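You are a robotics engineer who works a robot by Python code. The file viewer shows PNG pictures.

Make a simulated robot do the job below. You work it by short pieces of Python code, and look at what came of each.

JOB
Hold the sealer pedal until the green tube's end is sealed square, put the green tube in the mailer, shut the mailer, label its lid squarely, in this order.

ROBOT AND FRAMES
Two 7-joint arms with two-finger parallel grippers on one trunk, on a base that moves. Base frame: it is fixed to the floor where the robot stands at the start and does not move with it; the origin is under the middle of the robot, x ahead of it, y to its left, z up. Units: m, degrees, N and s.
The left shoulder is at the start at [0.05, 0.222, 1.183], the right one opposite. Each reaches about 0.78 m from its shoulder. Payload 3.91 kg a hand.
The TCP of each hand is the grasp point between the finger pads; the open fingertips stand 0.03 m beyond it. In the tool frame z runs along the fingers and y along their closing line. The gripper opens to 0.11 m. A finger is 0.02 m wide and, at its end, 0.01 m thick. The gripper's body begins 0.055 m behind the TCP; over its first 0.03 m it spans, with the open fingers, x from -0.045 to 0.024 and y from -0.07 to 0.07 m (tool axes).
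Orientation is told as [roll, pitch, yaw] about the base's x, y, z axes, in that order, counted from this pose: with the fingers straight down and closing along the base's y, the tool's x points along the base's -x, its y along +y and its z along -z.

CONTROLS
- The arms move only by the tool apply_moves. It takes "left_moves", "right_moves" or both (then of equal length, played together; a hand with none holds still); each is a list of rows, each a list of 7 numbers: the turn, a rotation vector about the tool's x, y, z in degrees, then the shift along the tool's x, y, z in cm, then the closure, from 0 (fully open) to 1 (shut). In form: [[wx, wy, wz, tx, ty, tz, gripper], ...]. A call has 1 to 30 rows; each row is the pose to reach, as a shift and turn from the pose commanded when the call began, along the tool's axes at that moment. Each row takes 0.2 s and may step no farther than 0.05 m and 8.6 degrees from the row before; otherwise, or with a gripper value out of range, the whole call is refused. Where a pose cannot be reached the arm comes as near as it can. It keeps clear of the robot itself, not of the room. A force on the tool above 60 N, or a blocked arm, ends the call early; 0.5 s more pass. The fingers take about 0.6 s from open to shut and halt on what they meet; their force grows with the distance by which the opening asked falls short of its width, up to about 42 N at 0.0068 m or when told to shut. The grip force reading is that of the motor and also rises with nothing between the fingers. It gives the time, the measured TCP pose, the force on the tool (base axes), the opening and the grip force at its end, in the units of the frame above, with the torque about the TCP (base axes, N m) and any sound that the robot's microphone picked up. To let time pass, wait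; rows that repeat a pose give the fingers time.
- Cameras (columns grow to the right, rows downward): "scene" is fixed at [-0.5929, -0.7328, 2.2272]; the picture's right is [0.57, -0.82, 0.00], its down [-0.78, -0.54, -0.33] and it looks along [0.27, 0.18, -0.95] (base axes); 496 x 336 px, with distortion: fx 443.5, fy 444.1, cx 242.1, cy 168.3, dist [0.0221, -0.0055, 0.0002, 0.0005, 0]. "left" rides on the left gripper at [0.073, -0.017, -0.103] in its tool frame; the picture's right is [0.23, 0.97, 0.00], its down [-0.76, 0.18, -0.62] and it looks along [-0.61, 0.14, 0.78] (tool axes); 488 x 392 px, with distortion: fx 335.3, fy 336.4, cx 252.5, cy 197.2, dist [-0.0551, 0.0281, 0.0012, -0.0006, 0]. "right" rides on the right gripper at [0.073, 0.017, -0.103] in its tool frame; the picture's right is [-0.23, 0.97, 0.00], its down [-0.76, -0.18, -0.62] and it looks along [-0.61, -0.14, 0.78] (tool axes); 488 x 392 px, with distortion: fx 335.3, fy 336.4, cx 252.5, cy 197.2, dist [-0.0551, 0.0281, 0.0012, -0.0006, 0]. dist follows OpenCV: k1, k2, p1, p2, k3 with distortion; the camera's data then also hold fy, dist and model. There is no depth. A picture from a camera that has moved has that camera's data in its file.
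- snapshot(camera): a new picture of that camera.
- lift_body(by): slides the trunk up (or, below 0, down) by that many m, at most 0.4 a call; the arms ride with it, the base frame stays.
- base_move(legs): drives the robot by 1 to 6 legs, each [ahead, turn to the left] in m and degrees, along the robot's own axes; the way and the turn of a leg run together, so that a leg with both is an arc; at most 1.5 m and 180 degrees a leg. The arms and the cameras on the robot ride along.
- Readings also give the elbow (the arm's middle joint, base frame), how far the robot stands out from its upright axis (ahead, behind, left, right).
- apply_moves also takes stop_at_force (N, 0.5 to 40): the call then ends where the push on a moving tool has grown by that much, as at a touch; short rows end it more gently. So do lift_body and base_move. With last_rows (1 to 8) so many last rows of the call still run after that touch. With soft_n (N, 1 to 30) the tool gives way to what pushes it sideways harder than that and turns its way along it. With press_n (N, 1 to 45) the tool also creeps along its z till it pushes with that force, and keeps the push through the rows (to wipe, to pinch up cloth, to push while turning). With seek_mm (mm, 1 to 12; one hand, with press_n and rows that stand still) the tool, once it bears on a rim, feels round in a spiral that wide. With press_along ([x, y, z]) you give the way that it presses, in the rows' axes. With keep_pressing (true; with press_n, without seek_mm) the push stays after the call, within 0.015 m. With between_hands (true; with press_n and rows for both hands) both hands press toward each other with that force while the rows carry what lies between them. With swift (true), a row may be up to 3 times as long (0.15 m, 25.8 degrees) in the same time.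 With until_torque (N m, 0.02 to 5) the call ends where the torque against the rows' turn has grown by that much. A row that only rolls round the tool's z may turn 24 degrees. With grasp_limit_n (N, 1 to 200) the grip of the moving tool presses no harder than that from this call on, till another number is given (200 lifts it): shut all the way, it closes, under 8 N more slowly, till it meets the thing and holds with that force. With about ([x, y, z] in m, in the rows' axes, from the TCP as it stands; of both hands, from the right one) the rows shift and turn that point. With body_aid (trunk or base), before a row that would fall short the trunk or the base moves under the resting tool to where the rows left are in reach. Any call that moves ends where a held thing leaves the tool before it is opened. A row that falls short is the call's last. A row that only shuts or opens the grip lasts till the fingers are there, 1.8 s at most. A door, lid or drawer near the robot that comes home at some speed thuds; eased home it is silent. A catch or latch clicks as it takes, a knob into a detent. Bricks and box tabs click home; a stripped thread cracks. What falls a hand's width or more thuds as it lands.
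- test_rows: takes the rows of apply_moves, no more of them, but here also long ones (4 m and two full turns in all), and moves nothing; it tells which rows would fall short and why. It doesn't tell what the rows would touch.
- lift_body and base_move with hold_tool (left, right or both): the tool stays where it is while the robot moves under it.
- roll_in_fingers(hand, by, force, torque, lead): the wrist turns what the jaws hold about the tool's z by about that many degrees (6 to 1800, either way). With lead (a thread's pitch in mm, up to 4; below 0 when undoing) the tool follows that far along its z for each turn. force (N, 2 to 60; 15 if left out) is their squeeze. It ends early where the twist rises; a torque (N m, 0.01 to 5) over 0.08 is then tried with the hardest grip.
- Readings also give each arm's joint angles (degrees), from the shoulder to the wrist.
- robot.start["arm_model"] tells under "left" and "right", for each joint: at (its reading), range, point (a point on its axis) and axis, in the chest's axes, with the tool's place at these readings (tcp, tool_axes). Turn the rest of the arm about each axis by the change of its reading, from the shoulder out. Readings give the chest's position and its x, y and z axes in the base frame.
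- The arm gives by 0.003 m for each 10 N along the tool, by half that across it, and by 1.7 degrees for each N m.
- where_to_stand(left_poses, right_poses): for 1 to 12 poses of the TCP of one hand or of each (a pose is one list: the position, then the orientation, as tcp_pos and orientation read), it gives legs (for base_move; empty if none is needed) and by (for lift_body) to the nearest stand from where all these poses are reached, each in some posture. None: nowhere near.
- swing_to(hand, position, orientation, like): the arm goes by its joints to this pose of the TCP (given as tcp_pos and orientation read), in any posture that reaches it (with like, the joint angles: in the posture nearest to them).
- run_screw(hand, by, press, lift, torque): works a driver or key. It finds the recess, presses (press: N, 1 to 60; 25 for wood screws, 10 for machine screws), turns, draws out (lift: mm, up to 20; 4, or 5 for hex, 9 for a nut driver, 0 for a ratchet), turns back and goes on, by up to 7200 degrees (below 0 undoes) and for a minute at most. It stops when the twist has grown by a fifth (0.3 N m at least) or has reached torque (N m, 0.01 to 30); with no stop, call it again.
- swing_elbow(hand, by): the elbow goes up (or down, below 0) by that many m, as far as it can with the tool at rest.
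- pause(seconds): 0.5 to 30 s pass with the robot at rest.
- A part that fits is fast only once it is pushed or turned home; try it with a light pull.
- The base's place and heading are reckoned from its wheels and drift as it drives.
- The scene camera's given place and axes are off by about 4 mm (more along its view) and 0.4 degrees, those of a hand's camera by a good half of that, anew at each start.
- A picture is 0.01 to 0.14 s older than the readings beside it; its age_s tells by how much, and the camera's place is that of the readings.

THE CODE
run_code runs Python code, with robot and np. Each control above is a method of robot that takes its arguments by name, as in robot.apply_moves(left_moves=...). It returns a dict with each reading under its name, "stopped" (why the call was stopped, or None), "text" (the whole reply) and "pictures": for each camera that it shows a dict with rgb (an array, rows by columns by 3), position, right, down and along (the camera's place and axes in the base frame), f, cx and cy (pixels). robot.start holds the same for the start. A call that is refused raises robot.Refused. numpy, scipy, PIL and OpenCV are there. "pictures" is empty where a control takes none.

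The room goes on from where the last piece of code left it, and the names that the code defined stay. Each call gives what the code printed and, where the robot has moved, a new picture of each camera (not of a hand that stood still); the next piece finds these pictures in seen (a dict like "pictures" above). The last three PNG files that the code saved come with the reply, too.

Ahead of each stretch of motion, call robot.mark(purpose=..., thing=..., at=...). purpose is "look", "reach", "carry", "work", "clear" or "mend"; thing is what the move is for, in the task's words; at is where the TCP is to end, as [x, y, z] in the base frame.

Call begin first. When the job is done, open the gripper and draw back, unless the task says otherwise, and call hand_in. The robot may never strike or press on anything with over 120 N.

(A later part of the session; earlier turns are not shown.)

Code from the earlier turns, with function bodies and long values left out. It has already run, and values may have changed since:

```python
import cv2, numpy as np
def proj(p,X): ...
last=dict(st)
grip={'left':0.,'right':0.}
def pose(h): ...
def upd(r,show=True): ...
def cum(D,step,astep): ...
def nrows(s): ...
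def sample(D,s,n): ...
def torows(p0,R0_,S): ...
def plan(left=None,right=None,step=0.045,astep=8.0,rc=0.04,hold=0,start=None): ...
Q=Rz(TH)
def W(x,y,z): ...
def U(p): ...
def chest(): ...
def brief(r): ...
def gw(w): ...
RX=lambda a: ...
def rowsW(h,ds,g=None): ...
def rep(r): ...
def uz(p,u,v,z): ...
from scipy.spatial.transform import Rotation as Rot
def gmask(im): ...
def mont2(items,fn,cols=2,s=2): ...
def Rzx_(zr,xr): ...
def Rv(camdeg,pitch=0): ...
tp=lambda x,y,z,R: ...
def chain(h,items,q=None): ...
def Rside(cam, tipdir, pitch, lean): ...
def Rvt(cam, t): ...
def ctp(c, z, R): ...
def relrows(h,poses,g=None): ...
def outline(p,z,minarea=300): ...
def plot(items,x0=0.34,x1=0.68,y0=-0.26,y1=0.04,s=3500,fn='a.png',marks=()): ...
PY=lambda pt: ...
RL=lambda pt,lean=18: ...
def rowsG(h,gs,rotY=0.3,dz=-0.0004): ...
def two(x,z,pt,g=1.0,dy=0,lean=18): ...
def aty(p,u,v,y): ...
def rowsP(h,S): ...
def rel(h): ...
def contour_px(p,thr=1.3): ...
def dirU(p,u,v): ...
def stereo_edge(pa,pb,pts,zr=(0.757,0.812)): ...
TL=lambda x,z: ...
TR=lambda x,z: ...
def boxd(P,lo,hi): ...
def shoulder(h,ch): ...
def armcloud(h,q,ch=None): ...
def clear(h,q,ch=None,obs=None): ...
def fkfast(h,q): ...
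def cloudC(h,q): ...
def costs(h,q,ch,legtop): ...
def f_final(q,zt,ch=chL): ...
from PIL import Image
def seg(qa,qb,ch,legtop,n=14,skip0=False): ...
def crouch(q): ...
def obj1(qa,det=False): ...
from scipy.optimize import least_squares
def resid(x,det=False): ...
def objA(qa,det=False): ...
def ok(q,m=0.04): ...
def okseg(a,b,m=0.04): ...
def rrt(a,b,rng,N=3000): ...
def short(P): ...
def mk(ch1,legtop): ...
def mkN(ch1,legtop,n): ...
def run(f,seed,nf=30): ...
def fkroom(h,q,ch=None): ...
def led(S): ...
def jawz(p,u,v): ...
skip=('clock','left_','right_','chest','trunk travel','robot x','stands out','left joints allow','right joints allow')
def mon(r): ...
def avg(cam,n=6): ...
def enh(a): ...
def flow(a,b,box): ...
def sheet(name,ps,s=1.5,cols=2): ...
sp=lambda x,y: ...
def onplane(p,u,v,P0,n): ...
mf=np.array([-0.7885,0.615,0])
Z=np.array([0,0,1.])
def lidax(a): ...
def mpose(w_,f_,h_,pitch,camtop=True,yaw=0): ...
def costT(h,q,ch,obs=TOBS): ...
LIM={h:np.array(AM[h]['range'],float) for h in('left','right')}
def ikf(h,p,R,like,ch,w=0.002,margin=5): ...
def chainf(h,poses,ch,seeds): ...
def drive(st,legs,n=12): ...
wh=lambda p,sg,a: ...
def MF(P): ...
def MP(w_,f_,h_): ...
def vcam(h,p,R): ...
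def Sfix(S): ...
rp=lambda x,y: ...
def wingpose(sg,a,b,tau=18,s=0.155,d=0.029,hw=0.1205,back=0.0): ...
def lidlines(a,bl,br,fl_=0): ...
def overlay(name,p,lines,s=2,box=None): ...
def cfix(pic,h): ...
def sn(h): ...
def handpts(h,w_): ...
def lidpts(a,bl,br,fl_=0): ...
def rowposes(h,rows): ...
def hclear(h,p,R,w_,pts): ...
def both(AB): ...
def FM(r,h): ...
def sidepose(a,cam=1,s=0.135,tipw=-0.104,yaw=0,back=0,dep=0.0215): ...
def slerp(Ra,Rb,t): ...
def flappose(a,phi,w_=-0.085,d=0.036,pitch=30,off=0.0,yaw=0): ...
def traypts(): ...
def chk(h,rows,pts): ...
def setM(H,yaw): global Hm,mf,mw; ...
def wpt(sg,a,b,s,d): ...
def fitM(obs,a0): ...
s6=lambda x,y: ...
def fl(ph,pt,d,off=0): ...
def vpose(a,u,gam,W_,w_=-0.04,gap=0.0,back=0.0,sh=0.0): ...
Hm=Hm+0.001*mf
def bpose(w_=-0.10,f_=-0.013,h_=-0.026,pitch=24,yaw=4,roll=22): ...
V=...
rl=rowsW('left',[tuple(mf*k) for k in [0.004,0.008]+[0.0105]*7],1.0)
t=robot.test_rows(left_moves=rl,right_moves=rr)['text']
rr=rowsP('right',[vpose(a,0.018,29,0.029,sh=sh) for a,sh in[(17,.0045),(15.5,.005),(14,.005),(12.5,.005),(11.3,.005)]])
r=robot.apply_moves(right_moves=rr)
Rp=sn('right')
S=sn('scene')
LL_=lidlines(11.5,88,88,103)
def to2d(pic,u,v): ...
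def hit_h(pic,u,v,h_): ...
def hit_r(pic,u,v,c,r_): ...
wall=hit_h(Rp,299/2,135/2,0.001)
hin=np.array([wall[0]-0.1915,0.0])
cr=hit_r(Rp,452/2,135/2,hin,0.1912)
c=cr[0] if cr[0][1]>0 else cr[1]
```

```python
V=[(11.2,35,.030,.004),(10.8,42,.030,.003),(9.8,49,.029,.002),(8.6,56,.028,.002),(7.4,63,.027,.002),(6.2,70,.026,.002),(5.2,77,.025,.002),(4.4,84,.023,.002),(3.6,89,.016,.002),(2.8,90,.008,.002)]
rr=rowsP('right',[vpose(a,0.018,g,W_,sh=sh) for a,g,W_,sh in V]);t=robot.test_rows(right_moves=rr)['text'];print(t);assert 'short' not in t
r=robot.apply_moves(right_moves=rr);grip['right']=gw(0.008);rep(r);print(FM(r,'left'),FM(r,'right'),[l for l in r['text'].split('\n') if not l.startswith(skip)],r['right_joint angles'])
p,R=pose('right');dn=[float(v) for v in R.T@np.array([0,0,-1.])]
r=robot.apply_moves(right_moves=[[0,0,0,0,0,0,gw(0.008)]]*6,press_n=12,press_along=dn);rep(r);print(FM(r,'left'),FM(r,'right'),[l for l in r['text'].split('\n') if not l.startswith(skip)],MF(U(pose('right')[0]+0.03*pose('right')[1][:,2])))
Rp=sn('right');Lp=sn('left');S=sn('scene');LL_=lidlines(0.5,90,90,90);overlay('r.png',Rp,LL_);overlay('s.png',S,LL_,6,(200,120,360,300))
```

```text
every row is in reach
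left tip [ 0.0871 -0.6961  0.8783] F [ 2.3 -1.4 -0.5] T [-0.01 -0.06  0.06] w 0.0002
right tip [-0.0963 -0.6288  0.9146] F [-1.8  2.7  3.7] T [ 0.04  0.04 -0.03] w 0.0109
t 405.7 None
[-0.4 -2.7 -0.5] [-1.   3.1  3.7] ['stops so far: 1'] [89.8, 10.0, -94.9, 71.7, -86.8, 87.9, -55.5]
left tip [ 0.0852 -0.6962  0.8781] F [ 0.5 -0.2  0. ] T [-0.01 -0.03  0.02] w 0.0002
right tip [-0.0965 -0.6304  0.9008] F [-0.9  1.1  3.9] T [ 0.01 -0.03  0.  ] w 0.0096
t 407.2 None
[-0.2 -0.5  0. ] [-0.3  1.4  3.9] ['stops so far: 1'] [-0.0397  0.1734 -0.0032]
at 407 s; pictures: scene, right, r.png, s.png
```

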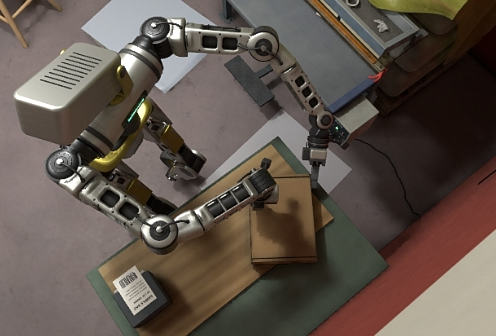

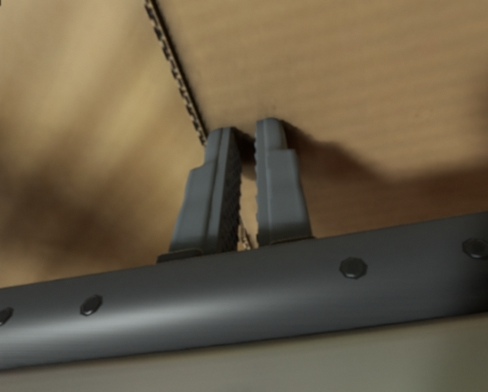

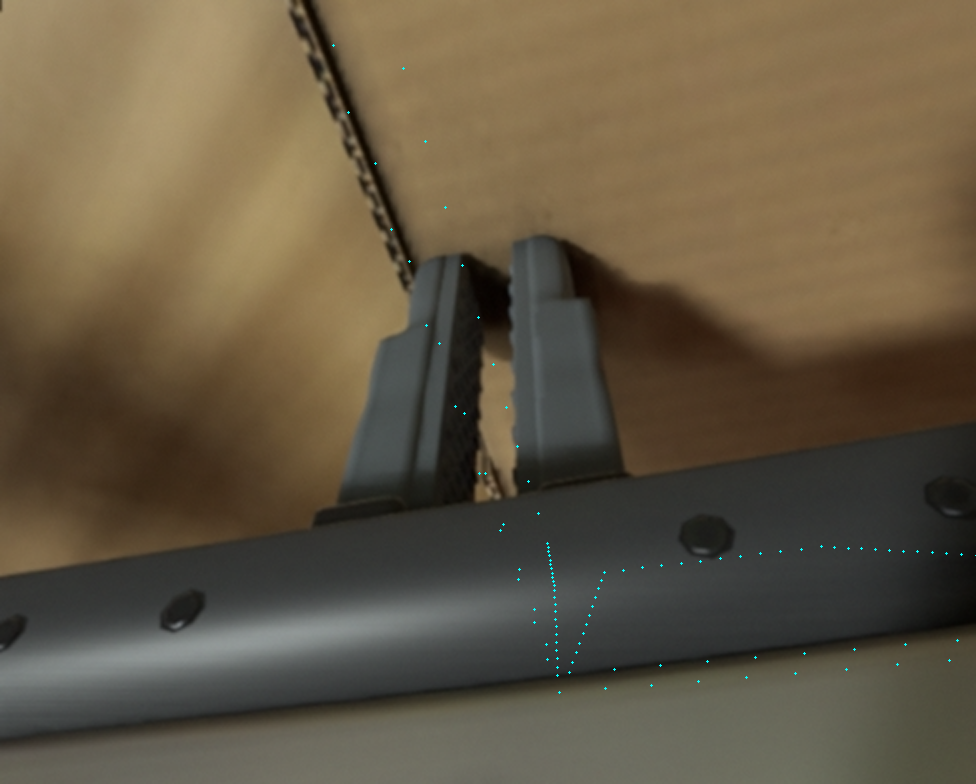

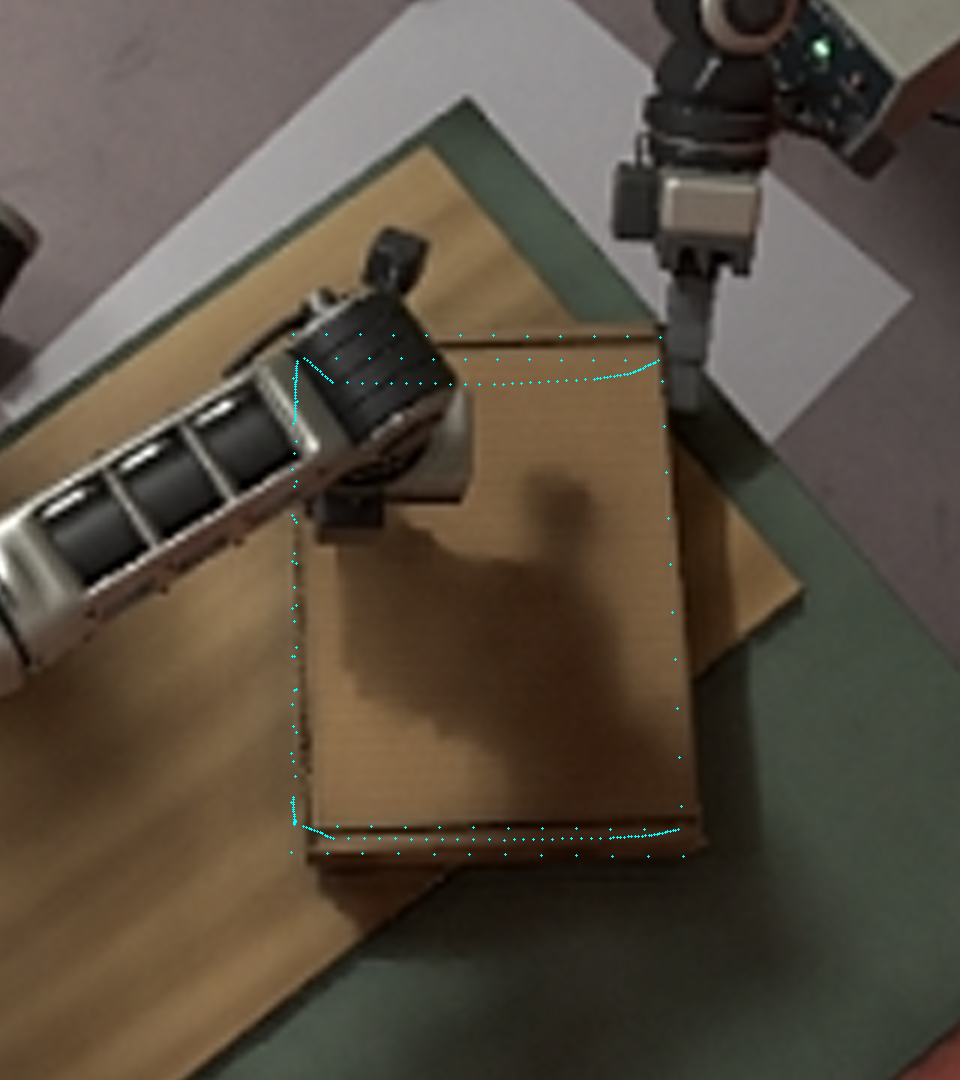

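```python
S=sn('scene');dp=lambda x,y:(100+x/12-0.5,255+y/12-0.5)
for z in (0.92,0.925,0.93):
    C=np.array([uz(S,*dp(*xy),z) for xy in[(153,318),(418,122),(687,518),(410,727)]]);print(z,C[:,:2].round(4).tolist(),np.linalg.norm(C[1]-C[0]).round(4),np.linalg.norm(C[2]-C[1]).round(4),np.degrees(np.arctan2(*(C[2]+C[3]-C[0]-C[1])[[1,0]])).round(1))
print('disp top',[uz(S,*dp(*xy),0.922)[:2].round(4).tolist() for xy in[(155,490),(570,183),(815,545),(400,870)]],'bar',[uz(S,*dp(*xy),0.92)[:2].round(4).tolist() for xy in[(168,445),(512,172)]])
Lc=np.array([-0.525,-0.566,0.925])
def lpose(tip,yaw,pitch,cam=1):
    y_=np.radians(yaw);pt=np.radians(pitch);z=np.array([np.cos(y_)*np.cos(pt),np.sin(y_)*np.cos(pt),-np.sin(pt)]);x=cam*np.array([-np.sin(y_),np.cos(y_),0]);R=Rzx_(z,x)
    return W(*(np.array(tip)-0.03*z)),R
c,Rc=chest();rng=np.random.default_rng(1)
sd=[np.array(s,float) for s in([-40,40,0,120,-90,30,0],[-30,60,-30,120,-120,60,30],[-40,30,20,110,60,-30,-100],[0,80,-40,125,-100,80,0],[-45,20,0,110,0,30,90],[-45,20,0,110,0,30,-90])]
for dz,bk in[(0,0),(0.08,0),(0.0,0.12),(0.08,0.08)]:
    ch=(c+np.array([0,0,dz])-bk*Rc[:,0],Rc)
    for cam in(1,-1):
        P_=[lpose(Lc+[0,0.03,0.003],-90,3,cam),lpose(Lc+[0,-0.022,0],-90,3,cam),lpose(Lc+[0,0.02,0.04],-90,3,cam),lpose([-0.35,-0.60,0.98],-65,8,cam),lpose(MP(0,0.16,0.06),-38,9,cam),lpose(MP(0,0.131,0.014),-38,9,cam)]
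        b=chainf('right',P_,ch,sd);print(dz,bk,cam,np.round(b[:4],3),b[4][[0,2,3,5]].round(0).astype(int).tolist())
```

```text
0.92 [[-0.5602, -0.5624], [-0.4854, -0.5624], [-0.4852, -0.6781], [-0.562, -0.6774]] 0.0748 0.1157 -90.4
0.925 [[-0.5593, -0.5636], [-0.4848, -0.5636], [-0.4846, -0.6788], [-0.5612, -0.6782]] 0.0745 0.1152 -90.4
0.93 [[-0.5585, -0.5648], [-0.4842, -0.5648], [-0.484, -0.6796], [-0.5603, -0.6789]] 0.0743 0.1148 -90.4
disp top [[-0.5804, -0.5966], [-0.4642, -0.5972], [-0.4646, -0.7018], [-0.5804, -0.7025]] bar [[-0.5729, -0.5894], [-0.474, -0.5861]]
0 0 1 [ 8.824  7.067 -0.049  5.   ] [[-61, -18, 27, 139, -22, 14, 127], [-61, -18, 30, 139, -19, 19, 127], [-42, 7, 3, 139, -18, -5, 115], [9, 12, -27, 108, 7, -29, 98]]
0 0 -1 [7.587 7.065 0.013 5.   ] [[-61, 74, -31, 139, -86, -100, 34], [-41, 84, -52, 139, -85, -109, 37], [-2, 70, -60, 139, -71, -71, 19], [42, 37, -73, 108, -28, -38, -8]]
0.08 0 1 [ 1.891  0.118 -0.05   5.   ] [[-61, -14, 20, 125, 5, 23, 97], [-61, -18, 24, 133, -10, 17, 112], [-46, 5, 1, 138, -10, -11, 105], [6, 11, -28, 95, 6, -14, 96]]
0.08 0 -1 [0.363 0.005 0.021 5.   ] [[-61, 50, -20, 125, -93, -77, 37], [-61, 63, -24, 133, -85, -87, 34], [-29, 58, -33, 138, -67, -56, 8], [21, 27, -55, 95, -43, -23, -11]]
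0.0 0.12 1 [2.494 2.519 0.043 5.   ] [[-44, 56, -11, 138, -65, -70, -167], [-29, 75, -28, 139, -59, -86, -158], [60, 69, -96, 136, -29, -70, -167], [65, 28, -92, 78, -34, -27, -160]]
0.0 0.12 -1 [2.492 2.517 0.043 5.   ] [[-40, 64, -18, 138, -63, -77, 17], [-25, 76, -33, 139, -58, -87, 23], [11, 61, -42, 136, -28, -59, -8], [46, 23, -60, 78, -15, -19, -24]]
0.08 0.08 1 [0.366 0.006 0.021 5.   ] [[-51, 10, 6, 124, 77, 29, 29], [-51, 8, 9, 132, 90, 24, 15], [-22, 36, -17, 130, 134, 36, -19], [27, 17, -45, 76, 151, 10, -30]]
0.08 0.08 -1 [ 0.324  0.003  0.021 12.372] [[-51, 15, 3, 124, -100, -33, 28], [-52, 14, 7, 132, -88, -30, 15], [-22, 37, -18, 130, -46, -37, -17], [27, 17, -45, 76, -28, -10, -31]]
at 407 s; pictures: none, as the robot has not moved
```

```python
print(last['trunk travel left (down, up)'],LIM['right'].T)
Lc=np.array([-0.522,-0.5636,0.925])
for dz,yo in[(0.075,8),(0.075,15),(0.075,22),(0.0,25),(0.0,35)]:
    ch=(c+np.array([0,0,dz]),Rc);u_=np.array([-np.cos(np.radians(yo-90)),-np.sin(np.radians(yo-90)),0])
    for cam in(1,-1):
        P_=[lpose(Lc+[0,-0.018,0]+0.05*u_,yo-90,3,cam),lpose(Lc+[0,-0.018,0],yo-90,3,cam),lpose(Lc+[0,0.01,0.03],yo-90,3,cam),lpose([-0.35,-0.66,0.98],yo-65,8,cam),lpose(MP(0,0.16,0.06),yo-38,9,cam),lpose(MP(0,0.131,0.014),yo-38,9,cam)]
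        b=chainf('right',P_,ch,sd[:4]);print(dz,yo,cam,np.round(b[:4],3),b[4][[0,2,3,5]].round(0).astype(int).tolist())
```

```text
[-0.401, 0.081] [[ -66.  -23. -147.    2. -164. -115. -172.]
 [ 170.  147.  147.  144.  164.  115.  172.]]
0.075 8 1 [0.321 0.009 0.023 5.   ] [[-31, 75, -64, 124, -85, -99, -136], [-29, 80, -63, 130, -81, -99, -138], [-2, 76, -52, 132, -60, -53, -154], [42, 37, -82, 94, -56, -26, -158]]
0.075 8 -1 [0.02  0.004 0.038 5.   ] [[-61, 64, -27, 124, -93, -84, 44], [-61, 73, -27, 130, -86, -88, 41], [-21, 69, -29, 132, -60, -45, 20], [26, 32, -58, 94, -43, -14, -6]]
0.075 15 1 [ 0.064  0.023  0.034 14.103] [[-9, 80, -90, 121, -87, -101, -130], [-7, 85, -88, 128, -84, -98, -132], [18, 82, -72, 129, -68, -48, -143], [43, 39, -81, 91, -74, -16, -140]]
0.075 15 -1 [ 0.178  0.006  0.029 10.631] [[-55, 75, -38, 121, -92, -90, 50], [-55, 82, -37, 128, -87, -92, 48], [-20, 77, -31, 129, -68, -40, 33], [28, 34, -59, 91, -53, -4, 5]]
0.075 22 1 [ 0.267  0.007  0.024 11.76 ] [[-26, 84, -73, 118, -93, -95, -124], [-24, 89, -71, 126, -90, -93, -127], [1, 84, -54, 126, -79, -40, -131], [19, 26, -38, 87, -79, 18, -160]]
0.075 22 -1 [ 0.227  0.004  0.024 17.662] [[-44, 82, -53, 118, -94, -93, 56], [-43, 88, -53, 126, -90, -93, 53], [-14, 83, -38, 126, -79, -37, 48], [19, 26, -38, 87, -80, 19, 20]]
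0.0 25 1 [ 0.997  0.006 -0.011  5.788] [[-14, 99, -89, 131, -95, -98, -122], [-11, 105, -87, 138, -93, -95, -123], [8, 98, -53, 136, -73, -37, -126], [32, 37, -49, 97, -91, 15, -132]]
0.0 25 -1 [ 0.996  0.005 -0.011  5.797] [[-15, 99, -88, 131, -95, -99, 58], [-13, 105, -86, 138, -93, -95, 57], [6, 99, -51, 136, -73, -37, 54], [31, 37, -49, 97, -92, 15, 48]]
0.0 35 1 [0.28  0.007 0.025 5.   ] [[57, 116, -142, 124, -117, -71, -104], [55, 121, -134, 133, -114, -63, -106], [72, 98, -110, 129, -109, -22, -94], [81, 41, -118, 89, -121, -26, -71]]
0.0 35 -1 [ 1.037  0.006 -0.013  5.527] [[-59, -1, 52, 124, -45, 52, -9], [-60, 0, 50, 133, -48, 45, -3], [-29, 37, 25, 129, -83, 36, 40], [21, 15, -16, 89, -94, 52, 27]]
at 407 s; pictures: none, as the robot has not moved
```

```python
chH=(c+np.array([0,0,0.075]),Rc);ql=np.array(last['left_joint angles']);qr=np.array(last['right_joint angles'])
def ppose(w_,f_,h_,pitch=55,yaw=-105,roll=90):
    y_=np.radians(yaw);pt=np.radians(pitch);d=np.array([np.cos(y_),np.sin(y_),0]);z=d*np.cos(pt)-Z*np.sin(pt);up=d*np.sin(pt)+Z*np.cos(pt);lf=np.array([-d[1],d[0],0])
    R=Rzx_(z,up*np.cos(np.radians(roll))+lf*np.sin(np.radians(roll)));return W(*(MP(w_,f_,h_)-0.03*z)),R
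keyl=[W(*MP(w_,f_,0.005)) for w_ in(-0.037,0.037) for f_ in(0.04,0.155)]+[W(*MP(0.133,0,0)),W(*MP(0.133,0.19,0))]
for pitch,yaw,roll in[(55,-105,90),(55,-105,45),(55,-105,0),(60,-100,60),(50,-128,90)]:
    o=[];q=ql
    for w_,f_,h_ in[(-0.06,0.03,0.11),(0,0.055,0),(0.025,0.05,0),(0.025,0.14,0),(-0.025,0.14,0)]:
        q,e=ikf('left',*ppose(w_,f_,h_,pitch,yaw,roll),q,chH);o.append((q.round(0).astype(int).tolist(),round(e,2)))
    print(pitch,yaw,roll,o[0],o[2],o[4],'\n   ',proj(vcam('left',*ppose(-0.06,0.03,0.11,pitch,yaw,roll)),keyl).round(0).astype(int).tolist())
yo=10;u_=-np.array([np.cos(np.radians(yo-90)),np.sin(np.radians(yo-90)),0])
LOBS=[((-0.635,-1.02,0.79),(0.12,-0.48,0.85)),((-0.58,-0.705,0.85),(-0.464,-0.585,0.925)),((-0.56,-0.68,0.92),(-0.484,-0.563,0.927)),((-0.23,-0.88,0.85),(0.10,-0.55,0.905))]
pr_,Rr_=pose('right');qup,e=ikf('right',pr_+np.array([0,0,0.05]),Rr_,qr,chest())
for cam,q7 in((-1,44),(1,-136)):
  for sd_ in([-31,75,-64,124,-85,-99,q7],[-55,66,-35,124,-90,-86,q7]):
    qg,e=ikf('right',*lpose(Lc+[0,-0.018,0.01]+0.06*u_,yo-90,3,cam),sd_,chH,margin=8);T=[];C=[]
    for u in np.linspace(0,1,16):
        q=qup+(qg-qup)*u;_,t_,R_=fkfast('right',q);p_=chH[0]+chH[1]@t_;R_=chH[1]@R_;hp=(p_+handpts('right',0.03)@R_.T)@Q;T.append(U(p_));C.append((min(boxd(hp,lo,hi).min() for lo,hi in LOBS),*costT('right',q,chH,LOBS)))
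    T=np.array(T);d=T[-1]-T[0];u=np.clip(((T-T[0])@d)/(d@d),0,1)
    print(cam,qg.round(0),round(e,2),np.min(C,0).round(3),'dev',np.linalg.norm(T-T[0]-u[:,None]*d,axis=1).max().round(3),'sink',(T[:,2].min()).round(3))
    if sd_[0]==-31:print(T.round(2).T,np.round(C,2)[:,0])
```

```text
55 -105 90 ([104, 26, -120, 82, -83, 35, 105], np.float64(0.01)) ([87, 7, -120, 59, -86, 29, 107], np.float64(0.0)) ([89, 19, -117, 92, -124, 36, 145], np.float64(0.0)) 
    [[181, 84], [117, 212], [250, 115], [189, 218], [327, 107], [235, 241]]
55 -105 45 ([104, 26, -119, 82, -83, 35, 60], np.float64(0.01)) ([87, 7, -120, 59, -86, 29, 62], np.float64(0.0)) ([89, 19, -117, 92, -124, 36, 100], np.float64(0.0)) 
    [[213, 127], [246, 252], [292, 101], [311, 219], [365, 29], [377, 210]]
55 -105 0 ([105, 26, -122, 82, -81, 34, 15], np.float64(0.02)) ([88, 7, -122, 59, -84, 28, 16], np.float64(0.0)) ([90, 18, -119, 92, -124, 35, 57], np.float64(0.0)) 
    [[261, 138], [375, 219], [314, 59], [424, 145], [338, -69], [508, 78]]
60 -100 60 ([107, 22, -123, 79, -79, 39, 80], np.float64(0.01)) ([89, 3, -123, 54, -81, 34, 80], np.float64(0.0)) ([97, 12, -127, 89, -113, 35, 121], np.float64(0.0)) 
    [[209, 113], [198, 244], [290, 116], [269, 232], [376, 76], [330, 244]]
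50 -128 90 ([109, 25, -142, 81, -156, -16, 167], np.float64(5.37)) ([92, 7, -142, 60, -151, -15, 167], np.float64(4.11)) ([101, 13, -142, 88, -150, 0, 167], np.float64(1.06)) 
    [[177, 72], [164, 201], [257, 69], [230, 181], [340, 22], [282, 183]]
-1 [ -33.   77.  -65.  125.  -87. -101.   45.] 0.0 [ 0.    -0.034 -0.002] dev 0.19 sink 0.838
[[-0.1  -0.08 -0.07 -0.07 -0.08 -0.09 -0.11 -0.14 -0.18 -0.22 -0.27 -0.33 -0.39 -0.44 -0.49 -0.54]
 [-0.63 -0.62 -0.6  -0.59 -0.58 -0.57 -0.56 -0.56 -0.56 -0.56 -0.55 -0.55 -0.54 -0.52 -0.51 -0.49]
 [ 1.06  1.    0.96  0.93  0.9   0.88  0.86  0.85  0.84  0.84  0.84  0.84  0.86  0.88  0.9   0.94]] [0.12 0.07 0.02 0.   0.   0.   0.   0.   0.   0.   0.   0.   0.   0.   0.02 0.04]
-1 [-58.  71. -36. 125. -92. -92.  45.] 0.0 [ 0.    -0.039 -0.005] dev 0.192 sink 0.83
1 [ -33.   77.  -65.  125.  -87. -101. -135.] 0.0 [ 0.    -0.034 -0.03 ] dev 0.19 sink 0.838
[[-0.1  -0.08 -0.07 -0.07 -0.08 -0.09 -0.11 -0.14 -0.18 -0.22 -0.27 -0.33 -0.39 -0.44 -0.49 -0.54]
 [-0.63 -0.62 -0.6  -0.59 -0.58 -0.57 -0.56 -0.56 -0.56 -0.56 -0.55 -0.55 -0.54 -0.52 -0.51 -0.49]
 [ 1.06  1.    0.96  0.93  0.9   0.88  0.86  0.85  0.84  0.84  0.84  0.84  0.86  0.88  0.9   0.94]] [0.12 0.07 0.02 0.   0.   0.   0.   0.   0.   0.   0.   0.   0.   0.   0.02 0.04]
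1 [ -58.   71.  -36.  125.  -92.  -92. -135.] 0.0 [ 0.    -0.039 -0.03 ] dev 0.192 sink 0.83
at 407 s; pictures: none, as the robot has not moved
```

```python
robot.mark(purpose='clear',thing='mailer',at=[float(v) for v in pose('right')[0]+np.array([0,0,0.075])])
r=upd(robot.lift_body(by=0.075),False);rep(r);print(last['chest position'],last['trunk travel left (down, up)'])
Rp=sn('right');Lp=sn('left');S=sn('scene');LL_=lidlines(0.0,90,90,90);overlay('r.png',Rp,LL_);overlay('l.png',Lp,LL_)
pr_,Rr_=pose('right');pG,RG=lpose(Lc+[0,-0.018,0.012]+0.065*u_,yo-90,3,1)
RW=[(W(-0.22,-0.60,1.04),slerp(Rr_,RG,0.45),gw(0.02)),(W(-0.42,-0.54,1.01),slerp(Rr_,RG,0.88),gw(0.03)),(pG,RG,gw(0.035))]
LW=[(*ppose(-0.06,0.03,0.11,55,-105,90),1.0)]
rows=plan(left=LW,right=RW,step=0.04);print(len(rows['right_moves']),robot.test_rows(**rows)['text'])
print([round(float(min(boxd((p_+handpts('right',w_)@R_.T)@Q,lo,hi).min() for lo,hi in LOBS)),3) for p_,R_,w_ in rowposes('right',rows['right_moves'])])
```

```text
left tip [ 0.0855 -0.6958  0.9517] F [-0.3  0.1  0.7] T [-0.02  0.02  0.01] w 0.0002
right tip [-0.096  -0.6308  0.9738] F [-0.1 -0.1 -0.3] T [0.02 0.04 0.  ] w 0.0097
t 408.6 None
[-0.3261, -0.0828, 1.2354] [-0.476, 0.006]
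17 left hand would fall short: row 7, 8, 9, 10, 11, 12, 13, 14, 15, 16, 17 (row 7: joint 3, 7 at its end (1 is at the shoulder); short by 0.005 m and 2.0 degrees; another posture of the arm reaches the last pose; with body_aid the robot looks for a place from which the rows are in reach)
right hand would fall short: row 8, 9, 10, 11, 12, 13, 14, 15, 16, 17 (row 8: joint 4 at its end (1 is at the shoulder); short by 0.008 m and 2.0 degrees; another posture of the arm reaches the last pose; with body_aid the robot looks for a place from which the rows are in reach)
[0.071, 0.075, 0.079, 0.084, 0.089, 0.094, 0.094, 0.096, 0.109, 0.109, 0.091, 0.07, 0.048, 0.028, 0.033, 0.041, 0.045]
at 409 s; pictures: scene, right, left, r.png, l.png
```

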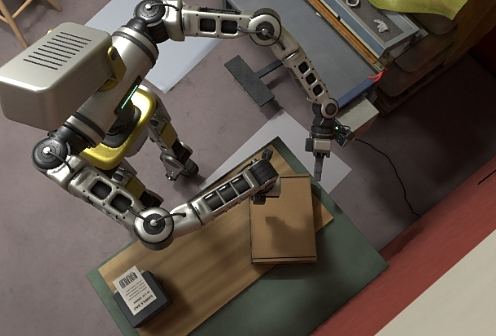

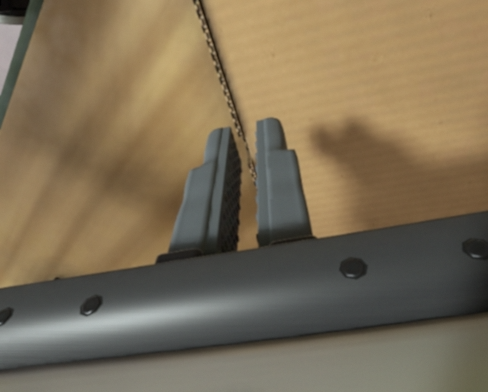

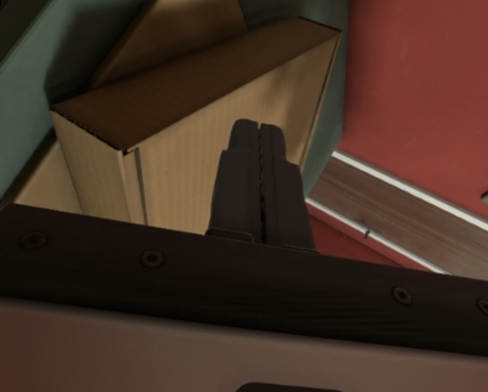

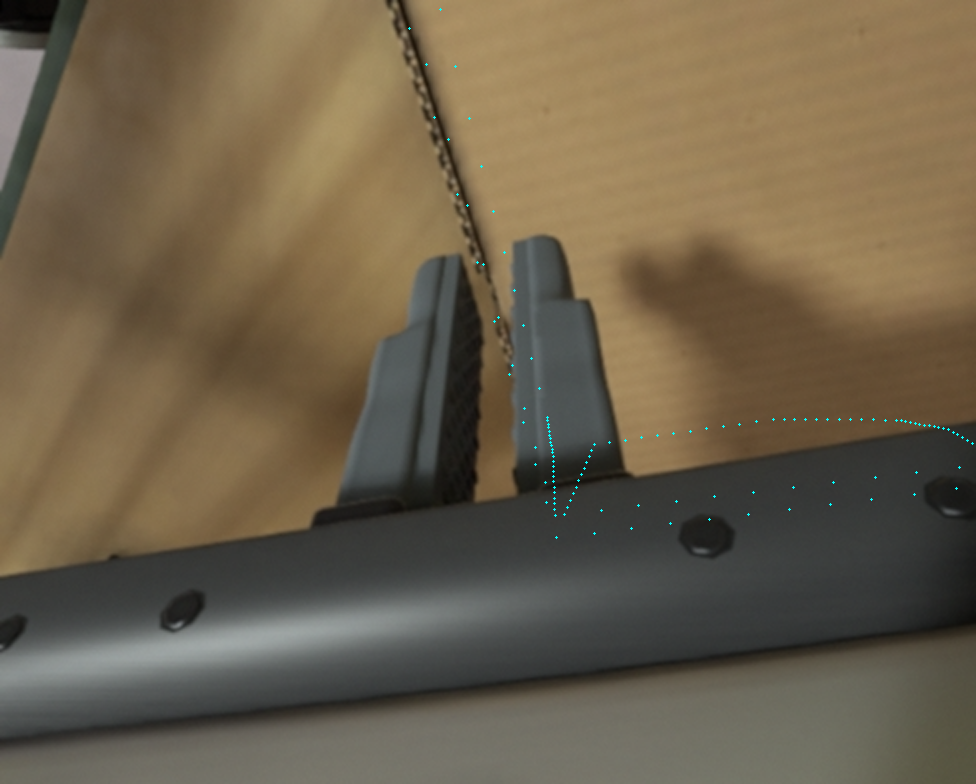

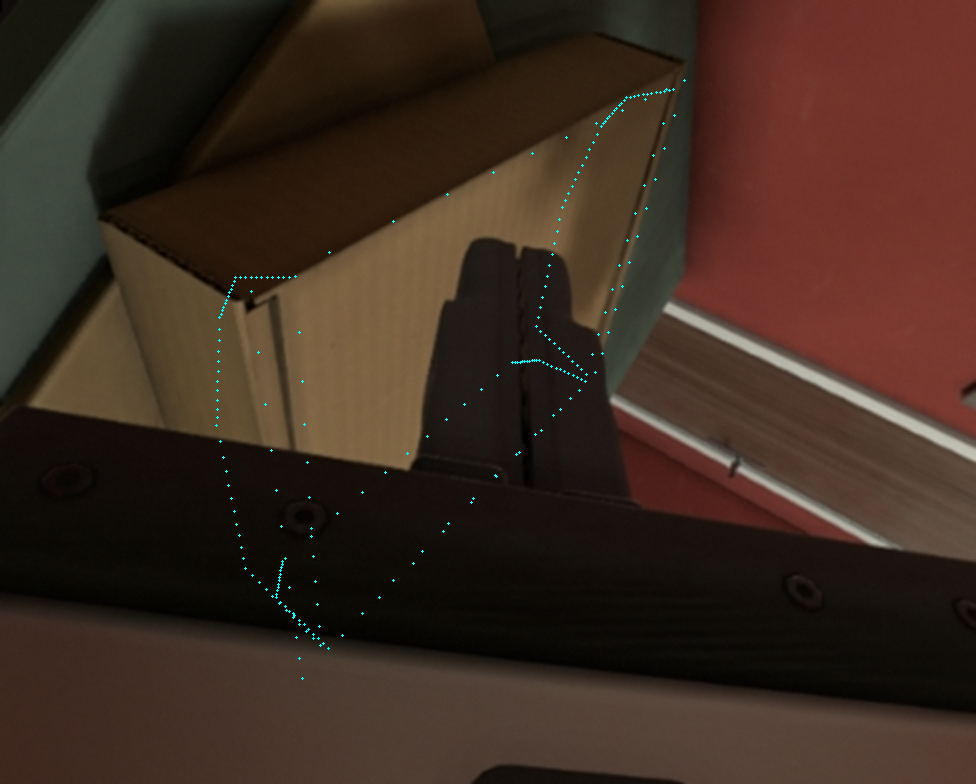

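```python
chN=chest();ql=np.array(last['left_joint angles']);qr=np.array(last['right_joint angles'])
pLw,RLw=ppose(-0.06,0.03,0.11,55,-105,90);qLw,e=ikf('left',pLw,RLw,[104,26,-120,82,-83,35,105],chN)
def swingchk(h,qa,qb,w_,ch):
    T=[];C=[]
    for u in np.linspace(0,1,16):
        q=qa+(qb-qa)*u;_,t_,R_=fkfast(h,q);p_=ch[0]+ch[1]@t_;R_=ch[1]@R_;hp=(p_+handpts(h,w_)@R_.T)@Q;T.append(U(p_));C.append((min(boxd(hp,lo,hi).min() for lo,hi in LOBS),*costT(h,q,ch,LOBS)))
    print(np.round(T,2).T,np.round(C,2).T,sep='\n')
swingchk('left',ql,qLw,0,chN)
def lp_(x,y,z,yaw,pitch,g): R=lpose([0,0,0],yaw,pitch,1)[1];return (W(x,y,z),R,g)
for RW in ([lp_(-0.20,-0.64,0.995,-40,30,gw(0.015)),lp_(-0.36,-0.57,0.975,-52,6,gw(0.025)),lp_(-0.49,-0.50,0.955,-70,3,gw(0.03)),(pG,RG,gw(0.035))],
           [lp_(-0.17,-0.66,0.99,-40,20,gw(0.015)),lp_(-0.36,-0.59,0.965,-45,0,gw(0.025)),lp_(-0.49,-0.51,0.95,-62,0,gw(0.03)),(pG,RG,gw(0.035))]):
    rows=plan(right=RW,step=0.04);print(len(rows['right_moves']),robot.test_rows(**rows)['text'])
    q=qr;o=[]
    for p_,R_,w_ in rowposes('right',rows['right_moves']):
        q,e=ikf('right',p_,R_,q,chN);o.append((round(float(min(boxd((p_+handpts('right',w_)@R_.T)@Q,lo,hi).min() for lo,hi in LOBS)),3),round(float(e),1),round(float(costT('right',q,chN,LOBS)[1]),3)))
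    print(o,q.round(0))
```

```text
[[ 0.1   0.1   0.1   0.1   0.1   0.1   0.1   0.1   0.1   0.1   0.09  0.08  0.07  0.06  0.05  0.03]
 [-0.68 -0.69 -0.71 -0.72 -0.73 -0.74 -0.74 -0.74 -0.74 -0.74 -0.74 -0.73 -0.72 -0.71 -0.7  -0.69]
 [ 0.97  0.98  1.    1.01  1.02  1.02  1.03  1.03  1.04  1.04  1.04  1.04  1.04  1.04  1.04  1.04]]
[[0.04 0.05 0.05 0.06 0.07 0.07 0.08 0.09 0.09 0.1  0.1  0.11 0.11 0.1  0.1  0.1 ]
 [0.1  0.1  0.11 0.11 0.12 0.13 0.13 0.14 0.14 0.15 0.15 0.16 0.16 0.17 0.17 0.18]
 [0.11 0.11 0.11 0.11 0.11 0.11 0.11 0.11 0.11 0.11 0.11 0.11 0.11 0.11 0.11 0.11]]
19 right hand would fall short: row 9, 10, 11, 12, 13, 14, 15, 16, 17, 18, 19 (row 9: joint 5 at its end (1 is at the shoulder); short by 0.025 m and 7.0 degrees; another posture of the arm reaches the last pose; with body_aid the robot looks for a place from which the rows are in reach)
[(0.068, 0.0, 0.082), (0.066, 0.0, 0.093), (0.063, 0.0, 0.105), (0.062, 0.0, 0.117), (0.06, 0.0, 0.127), (0.059, 0.0, 0.136), (0.059, 0.0, 0.145), (0.059, 0.6, 0.125), (0.058, 0.8, -0.058), (0.054, 0.0, -0.05), (0.063, 0.0, -0.022), (0.06, 0.0, 0.027), (0.049, 0.0, 0.028), (0.042, 0.0, 0.01), (0.046, 1.0, 0.0), (0.028, 3.8, -0.009), (0.035, 5.5, 0.003), (0.042, 5.7, 0.016), (0.045, 5.6, 0.018)] [ -61.   -1.   17.  119. -159.  -32.  -94.]
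22 right hand would fall short: row 9, 10, 11, 12, 13, 14, 19, 20, 21, 22 (row 9: joint 5 at its end (1 is at the shoulder); short by 0.006 m and 6.0 degrees; another posture of the arm reaches the last pose; with body_aid the robot looks for a place from which the rows are in reach)
[(0.068, 0.0, 0.081), (0.066, 0.0, 0.09), (0.063, 0.0, 0.101), (0.06, 0.0, 0.11), (0.059, 0.0, 0.119), (0.058, 0.0, 0.127), (0.057, 0.0, 0.133), (0.057, 0.4, 0.131), (0.051, 1.7, 0.03), (0.038, 0.0, -0.056), (0.035, 0.0, -0.058), (0.049, 0.0, -0.047), (0.055, 0.0, -0.007), (0.039, 0.0, 0.006), (0.028, 1.6, 0.006), (0.022, 3.1, -0.008), (0.033, 4.2, -0.063), (0.028, 5.4, -0.062), (0.023, 6.4, -0.047), (0.034, 6.9, -0.046), (0.041, 7.0, -0.047), (0.045, 7.0, -0.047)] [ -60.  -18.   37.  137.  -81.   24. -167.]
at 409 s; pictures: scene
```

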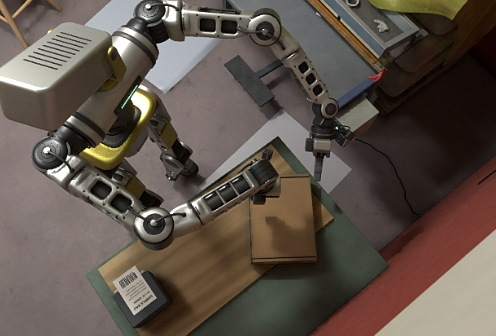

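```python
qg,e=ikf('right',pG,RG,[-25,77,-70,124,-87,-100,-135],chN,margin=8);print(qg.round(0),e)
def bez(qa,qm,qb,u): return (1-u)**2*qa+2*u*(1-u)*qm+u*u*qb
def fkb(h,q,ch): _,t_,R_=fkfast(h,q);return ch[0]+ch[1]@t_,ch[1]@R_
HP=handpts('right',0.03)
def res(qm,det=False):
    o=[];T=[];Rs=[]
    for u in np.linspace(0,1,14):
        q=bez(qr,qm,qg,u);p_,R_=fkb('right',q,chN);hp=(p_+HP@R_.T)@Q;T.append(U(p_));Rs.append(R_)
        c1=min(boxd(hp,lo,hi).min() for lo,hi in LOBS);c2,c3=costT('right',q,chN,LOBS)
        o+=[max(0,0.04-c1),max(0,0.04-c2),max(0,0.03-c3),max(0,0.94-T[-1][2]),np.maximum(0,np.maximum(LIM['right'][:,0]+8-q,q-LIM['right'][:,1]+8)).sum()*0.003]
        if det:print(round(u,2),q.round(0),T[-1].round(2),round(c1,3),round(c2,3),round(c3,3))
    T=np.array(T)
    return np.r_[50*np.array(o),3*np.linalg.norm(np.diff(T,axis=0),axis=1),[0.5*Rot.from_matrix(a.T@b).magnitude() for a,b in zip(Rs[:-1],Rs[1:])]]
s=least_squares(res,(qr+qg)/2+np.array([40,30,0,20,0,0,0]),x_scale=10,max_nfev=30);qm=s.x;print(qm.round(0),s.cost);_=res(qm,True)
def jrows(h,fn,g0,g1,ch,n=None,step=0.04,astep=7.8):
    p0,R0=pose(h);pa,Ra=fkb(h,fn(0),ch);us=np.linspace(0,1,200);D=[]
    for u in us:
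        p_,R_=fkb(h,fn(u),ch);D.append((p_+(p0-pa)*(1-u),R_@Rot.from_rotvec(Rot.from_matrix(Ra.T@R0).as_rotvec()*(1-u)).as_matrix(),g0+(g1-g0)*u))
    sc=cum(D,step,astep);n=n or nrows(sc);return torows(p0,R0,sample(D,sc,n))
rr=jrows('right',lambda u:bez(qr,qm,qg,u),grip['right'],gw(0.035),chN);rl=jrows('left',lambda u:ql+(qLw-ql)*u,1.0,1.0,chN,n=len(rr))
print(len(rr),robot.test_rows(left_moves=rl,right_moves=rr)['text'])
```

```text
[ -28.   77.  -72.  125.  -88. -103. -135.] 5.060170097701913e-05
[  82.  111.  -94.  159. -128.   16.  -36.] 0.2579700995335025
0.0 [ 88.  10. -96.  72. -88.  86. -56.] [-0.09 -0.63  1.01] 0.069 0.165 0.076
0.08 [ 87.  25. -95.  84. -94.  75. -53.] [-0.14 -0.67  1.  ] 0.057 0.154 0.105
0.15 [ 84.  38. -95.  96. -98.  63. -52.] [-0.18 -0.68  0.99] 0.046 0.142 0.13
0.23 [  80.   49.  -94.  105. -102.   51.  -53.] [-0.2  -0.67  0.98] 0.04 0.132 0.15
0.31 [  75.   59.  -93.  114. -105.   38.  -55.] [-0.23 -0.66  0.99] 0.04 0.132 0.165
0.38 [  68.   68.  -91.  121. -107.   25.  -58.] [-0.24 -0.63  0.99] 0.047 0.138 0.176
0.46 [  61.   74.  -90.  126. -108.   11.  -63.] [-0.26 -0.6   1.  ] 0.06 0.118 0.142
0.54 [  52.   80.  -88.  130. -108.   -3.  -69.] [-0.27 -0.58  1.01] 0.077 0.098 0.111
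0.62 [  42.   83.  -86.  133. -107.  -19.  -76.] [-0.29 -0.56  1.03] 0.086 0.082 0.087
0.69 [  30.   85.  -84.  134. -105.  -34.  -85.] [-0.31 -0.55  1.03] 0.086 0.077 0.071
0.77 [  17.   86.  -81.  134. -102.  -50.  -96.] [-0.34 -0.55  1.03] 0.073 0.078 0.053
0.85 [   4.   84.  -78.  132.  -98.  -67. -107.] [-0.39 -0.55  1.  ] 0.057 0.07 0.038
0.92 [ -11.   82.  -75.  129.  -93.  -85. -120.] [-0.45 -0.53  0.97] 0.039 0.081 0.031
1.0 [ -28.   77.  -72.  125.  -88. -103. -135.] [-0.54 -0.49  0.94] 0.044 0.093 0.025
24 every row is in reach
at 409 s; pictures: scene
```

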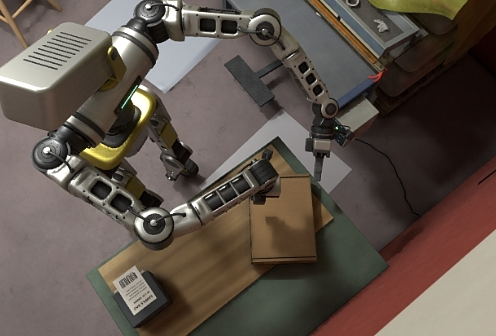

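```python
robot.mark(purpose='reach',thing='label',at=[float(v) for v in pG])
r=robot.apply_moves(left_moves=rl,right_moves=rr);grip['right']=gw(0.035);rep(r);brief(r)
Rp=sn('right');Lp=sn('left');S=sn('scene')
LAB=[[np.array(p) for p in [(-0.5593,-0.5636,0.925),(-0.4848,-0.5636,0.925),(-0.4846,-0.6788,0.925),(-0.5612,-0.6782,0.925),(-0.5593,-0.5636,0.925)]]]
overlay('r.png',Rp,LAB);overlay('l.png',Lp,lidlines(0,90,90,90)[3:]);Image.fromarray(S['rgb']).resize((1488,1008),Image.LANCZOS).save('s.png')
```

```text
left tip [ 0.0298 -0.7046  1.0137] F [ 0.   0.3 -1. ] T [-0.02  0.04 -0.03] w 0.0002
right tip [-0.5343 -0.5182  0.9385] F [ 0.2 -0.5  0.1] T [ 0.01 -0.02 -0.04] w 0.0344
t 414.2 None
t 414.2 stopped: None
left U [ 0.0342 -0.688   1.0383] ori [ 34.8   0.3 165. ] F [ 0.   0.3 -1. ] w 0.0002 g 0.0 q [107.9, 23.9, -126.4, 81.2, -76.0, 31.1, 103.3]
right U [-0.5395 -0.4887  0.9401] ori [  86.9   -0.2 -169.9] F [ 0.2 -0.5  0.1] w 0.0344 g 0.1 q [-18.3, 78.6, -82.8, 125.8, -86.6, -105.0, -134.9]
   stops so far: 1
at 414 s; pictures: scene, right, left, r.png, l.png, s.png
```

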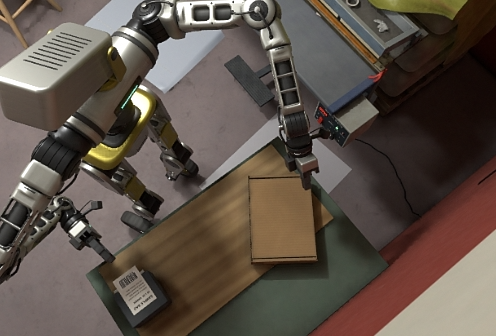

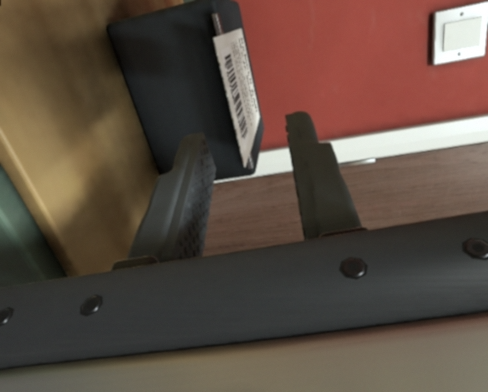

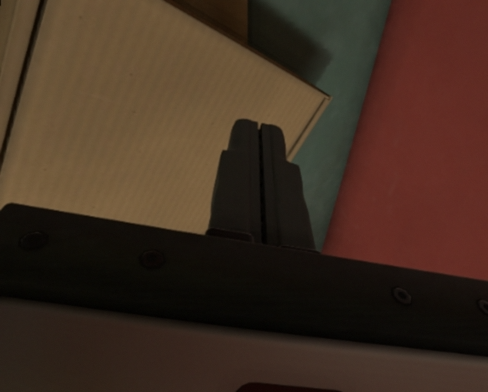

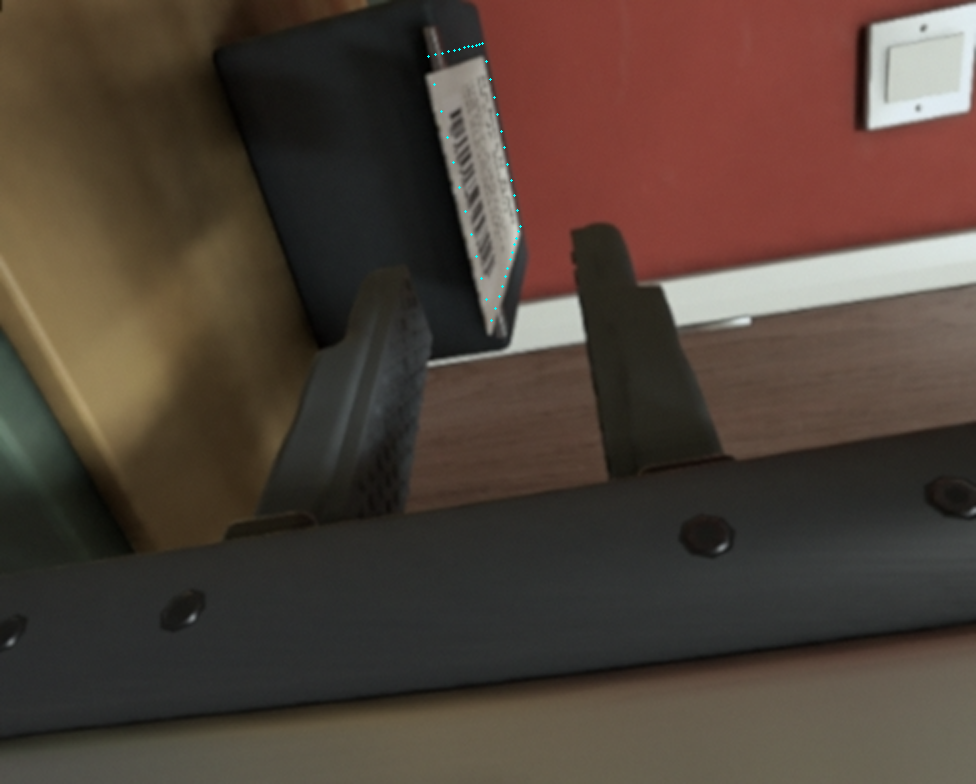

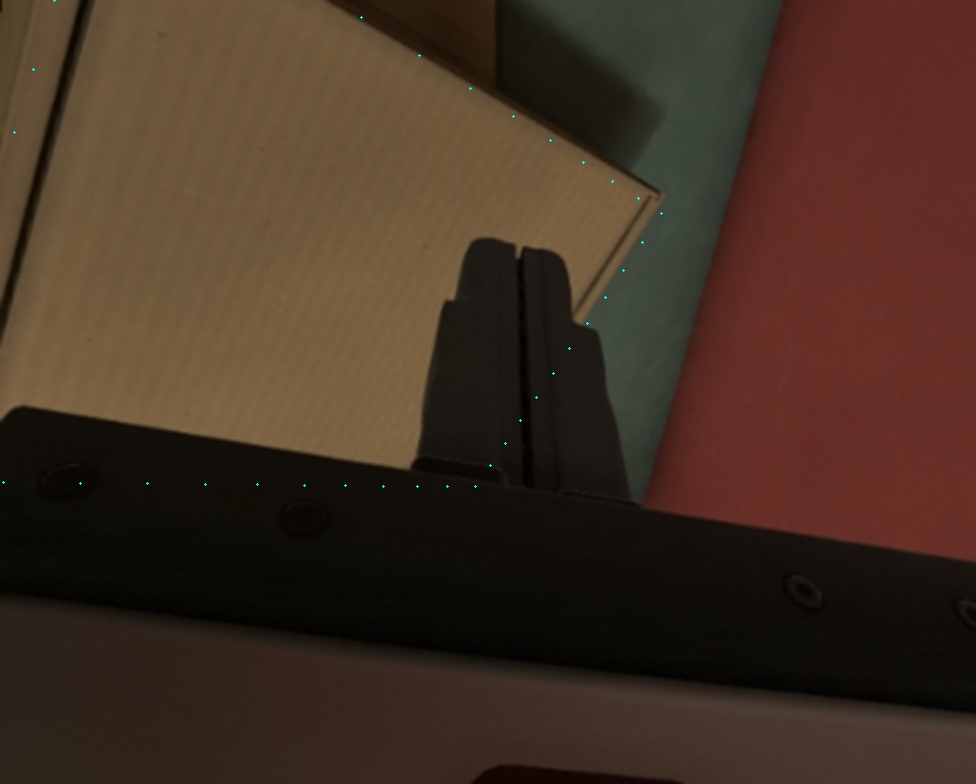

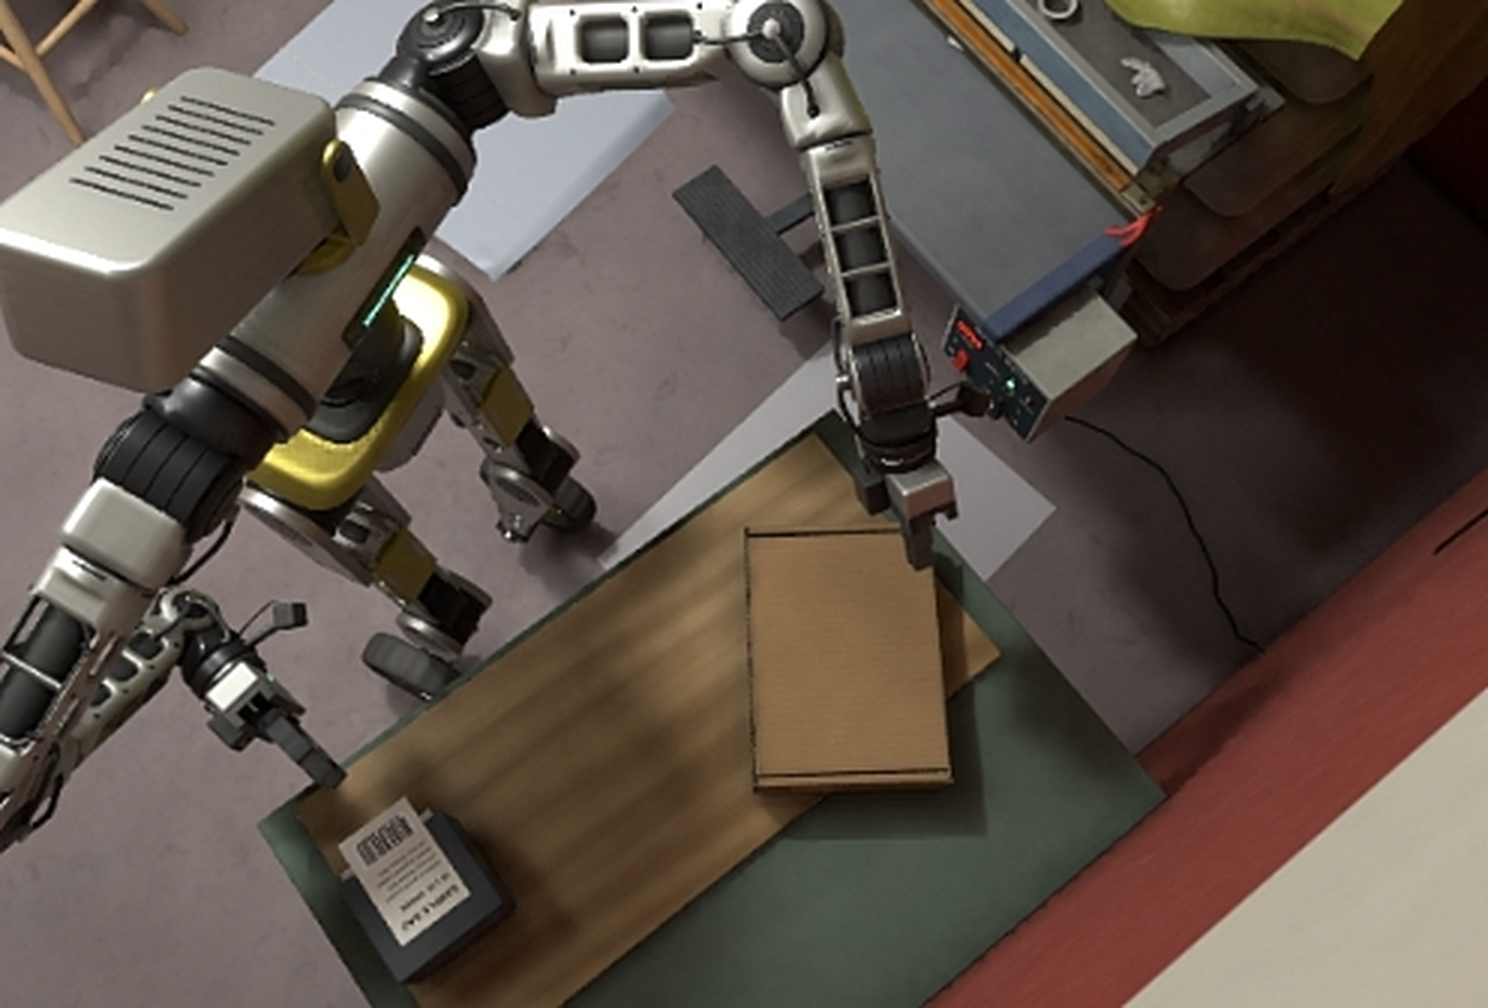

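```python
A,_=avg('right',4);Image.fromarray(np.clip(A[15:180,200:275]*1.2,0,255).astype(np.uint8)).resize((600,1320),Image.BICUBIC).save('c.png')
def labc(x,y,z,yaw,w_=0.0745,L=0.115):
    a=np.radians(yaw);d=np.array([np.cos(a),np.sin(a),0]);lf=np.array([-d[1],d[0],0]);c=np.array([x,y,z])
    return [c+lf*w_/2,c-lf*w_/2,c-lf*w_/2+d*L,c+lf*w_/2+d*L]
ob=np.array([(426,75),(490,335),(520,232),(484,56)])/2-0.25
s=least_squares(lambda v:np.r_[(proj(Rp,[W(*p) for p in labc(*v)])-ob).ravel(),(v[3]+90.3)*2],[-0.522,-0.5636,0.925,-90.3],x_scale=[.01,.01,.01,1]);print(s.x.round(4),s.fun.round(1))
print('bar',[onplane(Rp,u/2,v/2,np.array([0,0,0.9225]),Z).round(4) for u,v in[(429,30),(500,333)]],'disp front bottom',[onplane(Rp,u/2,v/2,np.array([0,0,0.85]),Z).round(4) for u,v in[(216,55),(310,335)]])
p,R=pose('right');print('tip in scene',uz(S,338/3,781/3,0.965).round(4),U(p+0.03*R[:,2]).round(4))
```

```text
[ -0.5262  -0.562    0.924  -90.205 ] [ 0.5 -0.3  0.3  0.1 -0.5  0.2 -0.9  0.2  0.2]
bar [array([-0.4785, -0.587 ,  0.9225]), array([-0.5734, -0.5856,  0.9225])] disp front bottom [array([-0.4697, -0.6026,  0.85  ]), array([-0.5661, -0.5959,  0.85  ])]
tip in scene [-0.5216 -0.5261  0.965 ] [-0.5343 -0.5182  0.9385]
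at 414 s; pictures: c.png
```

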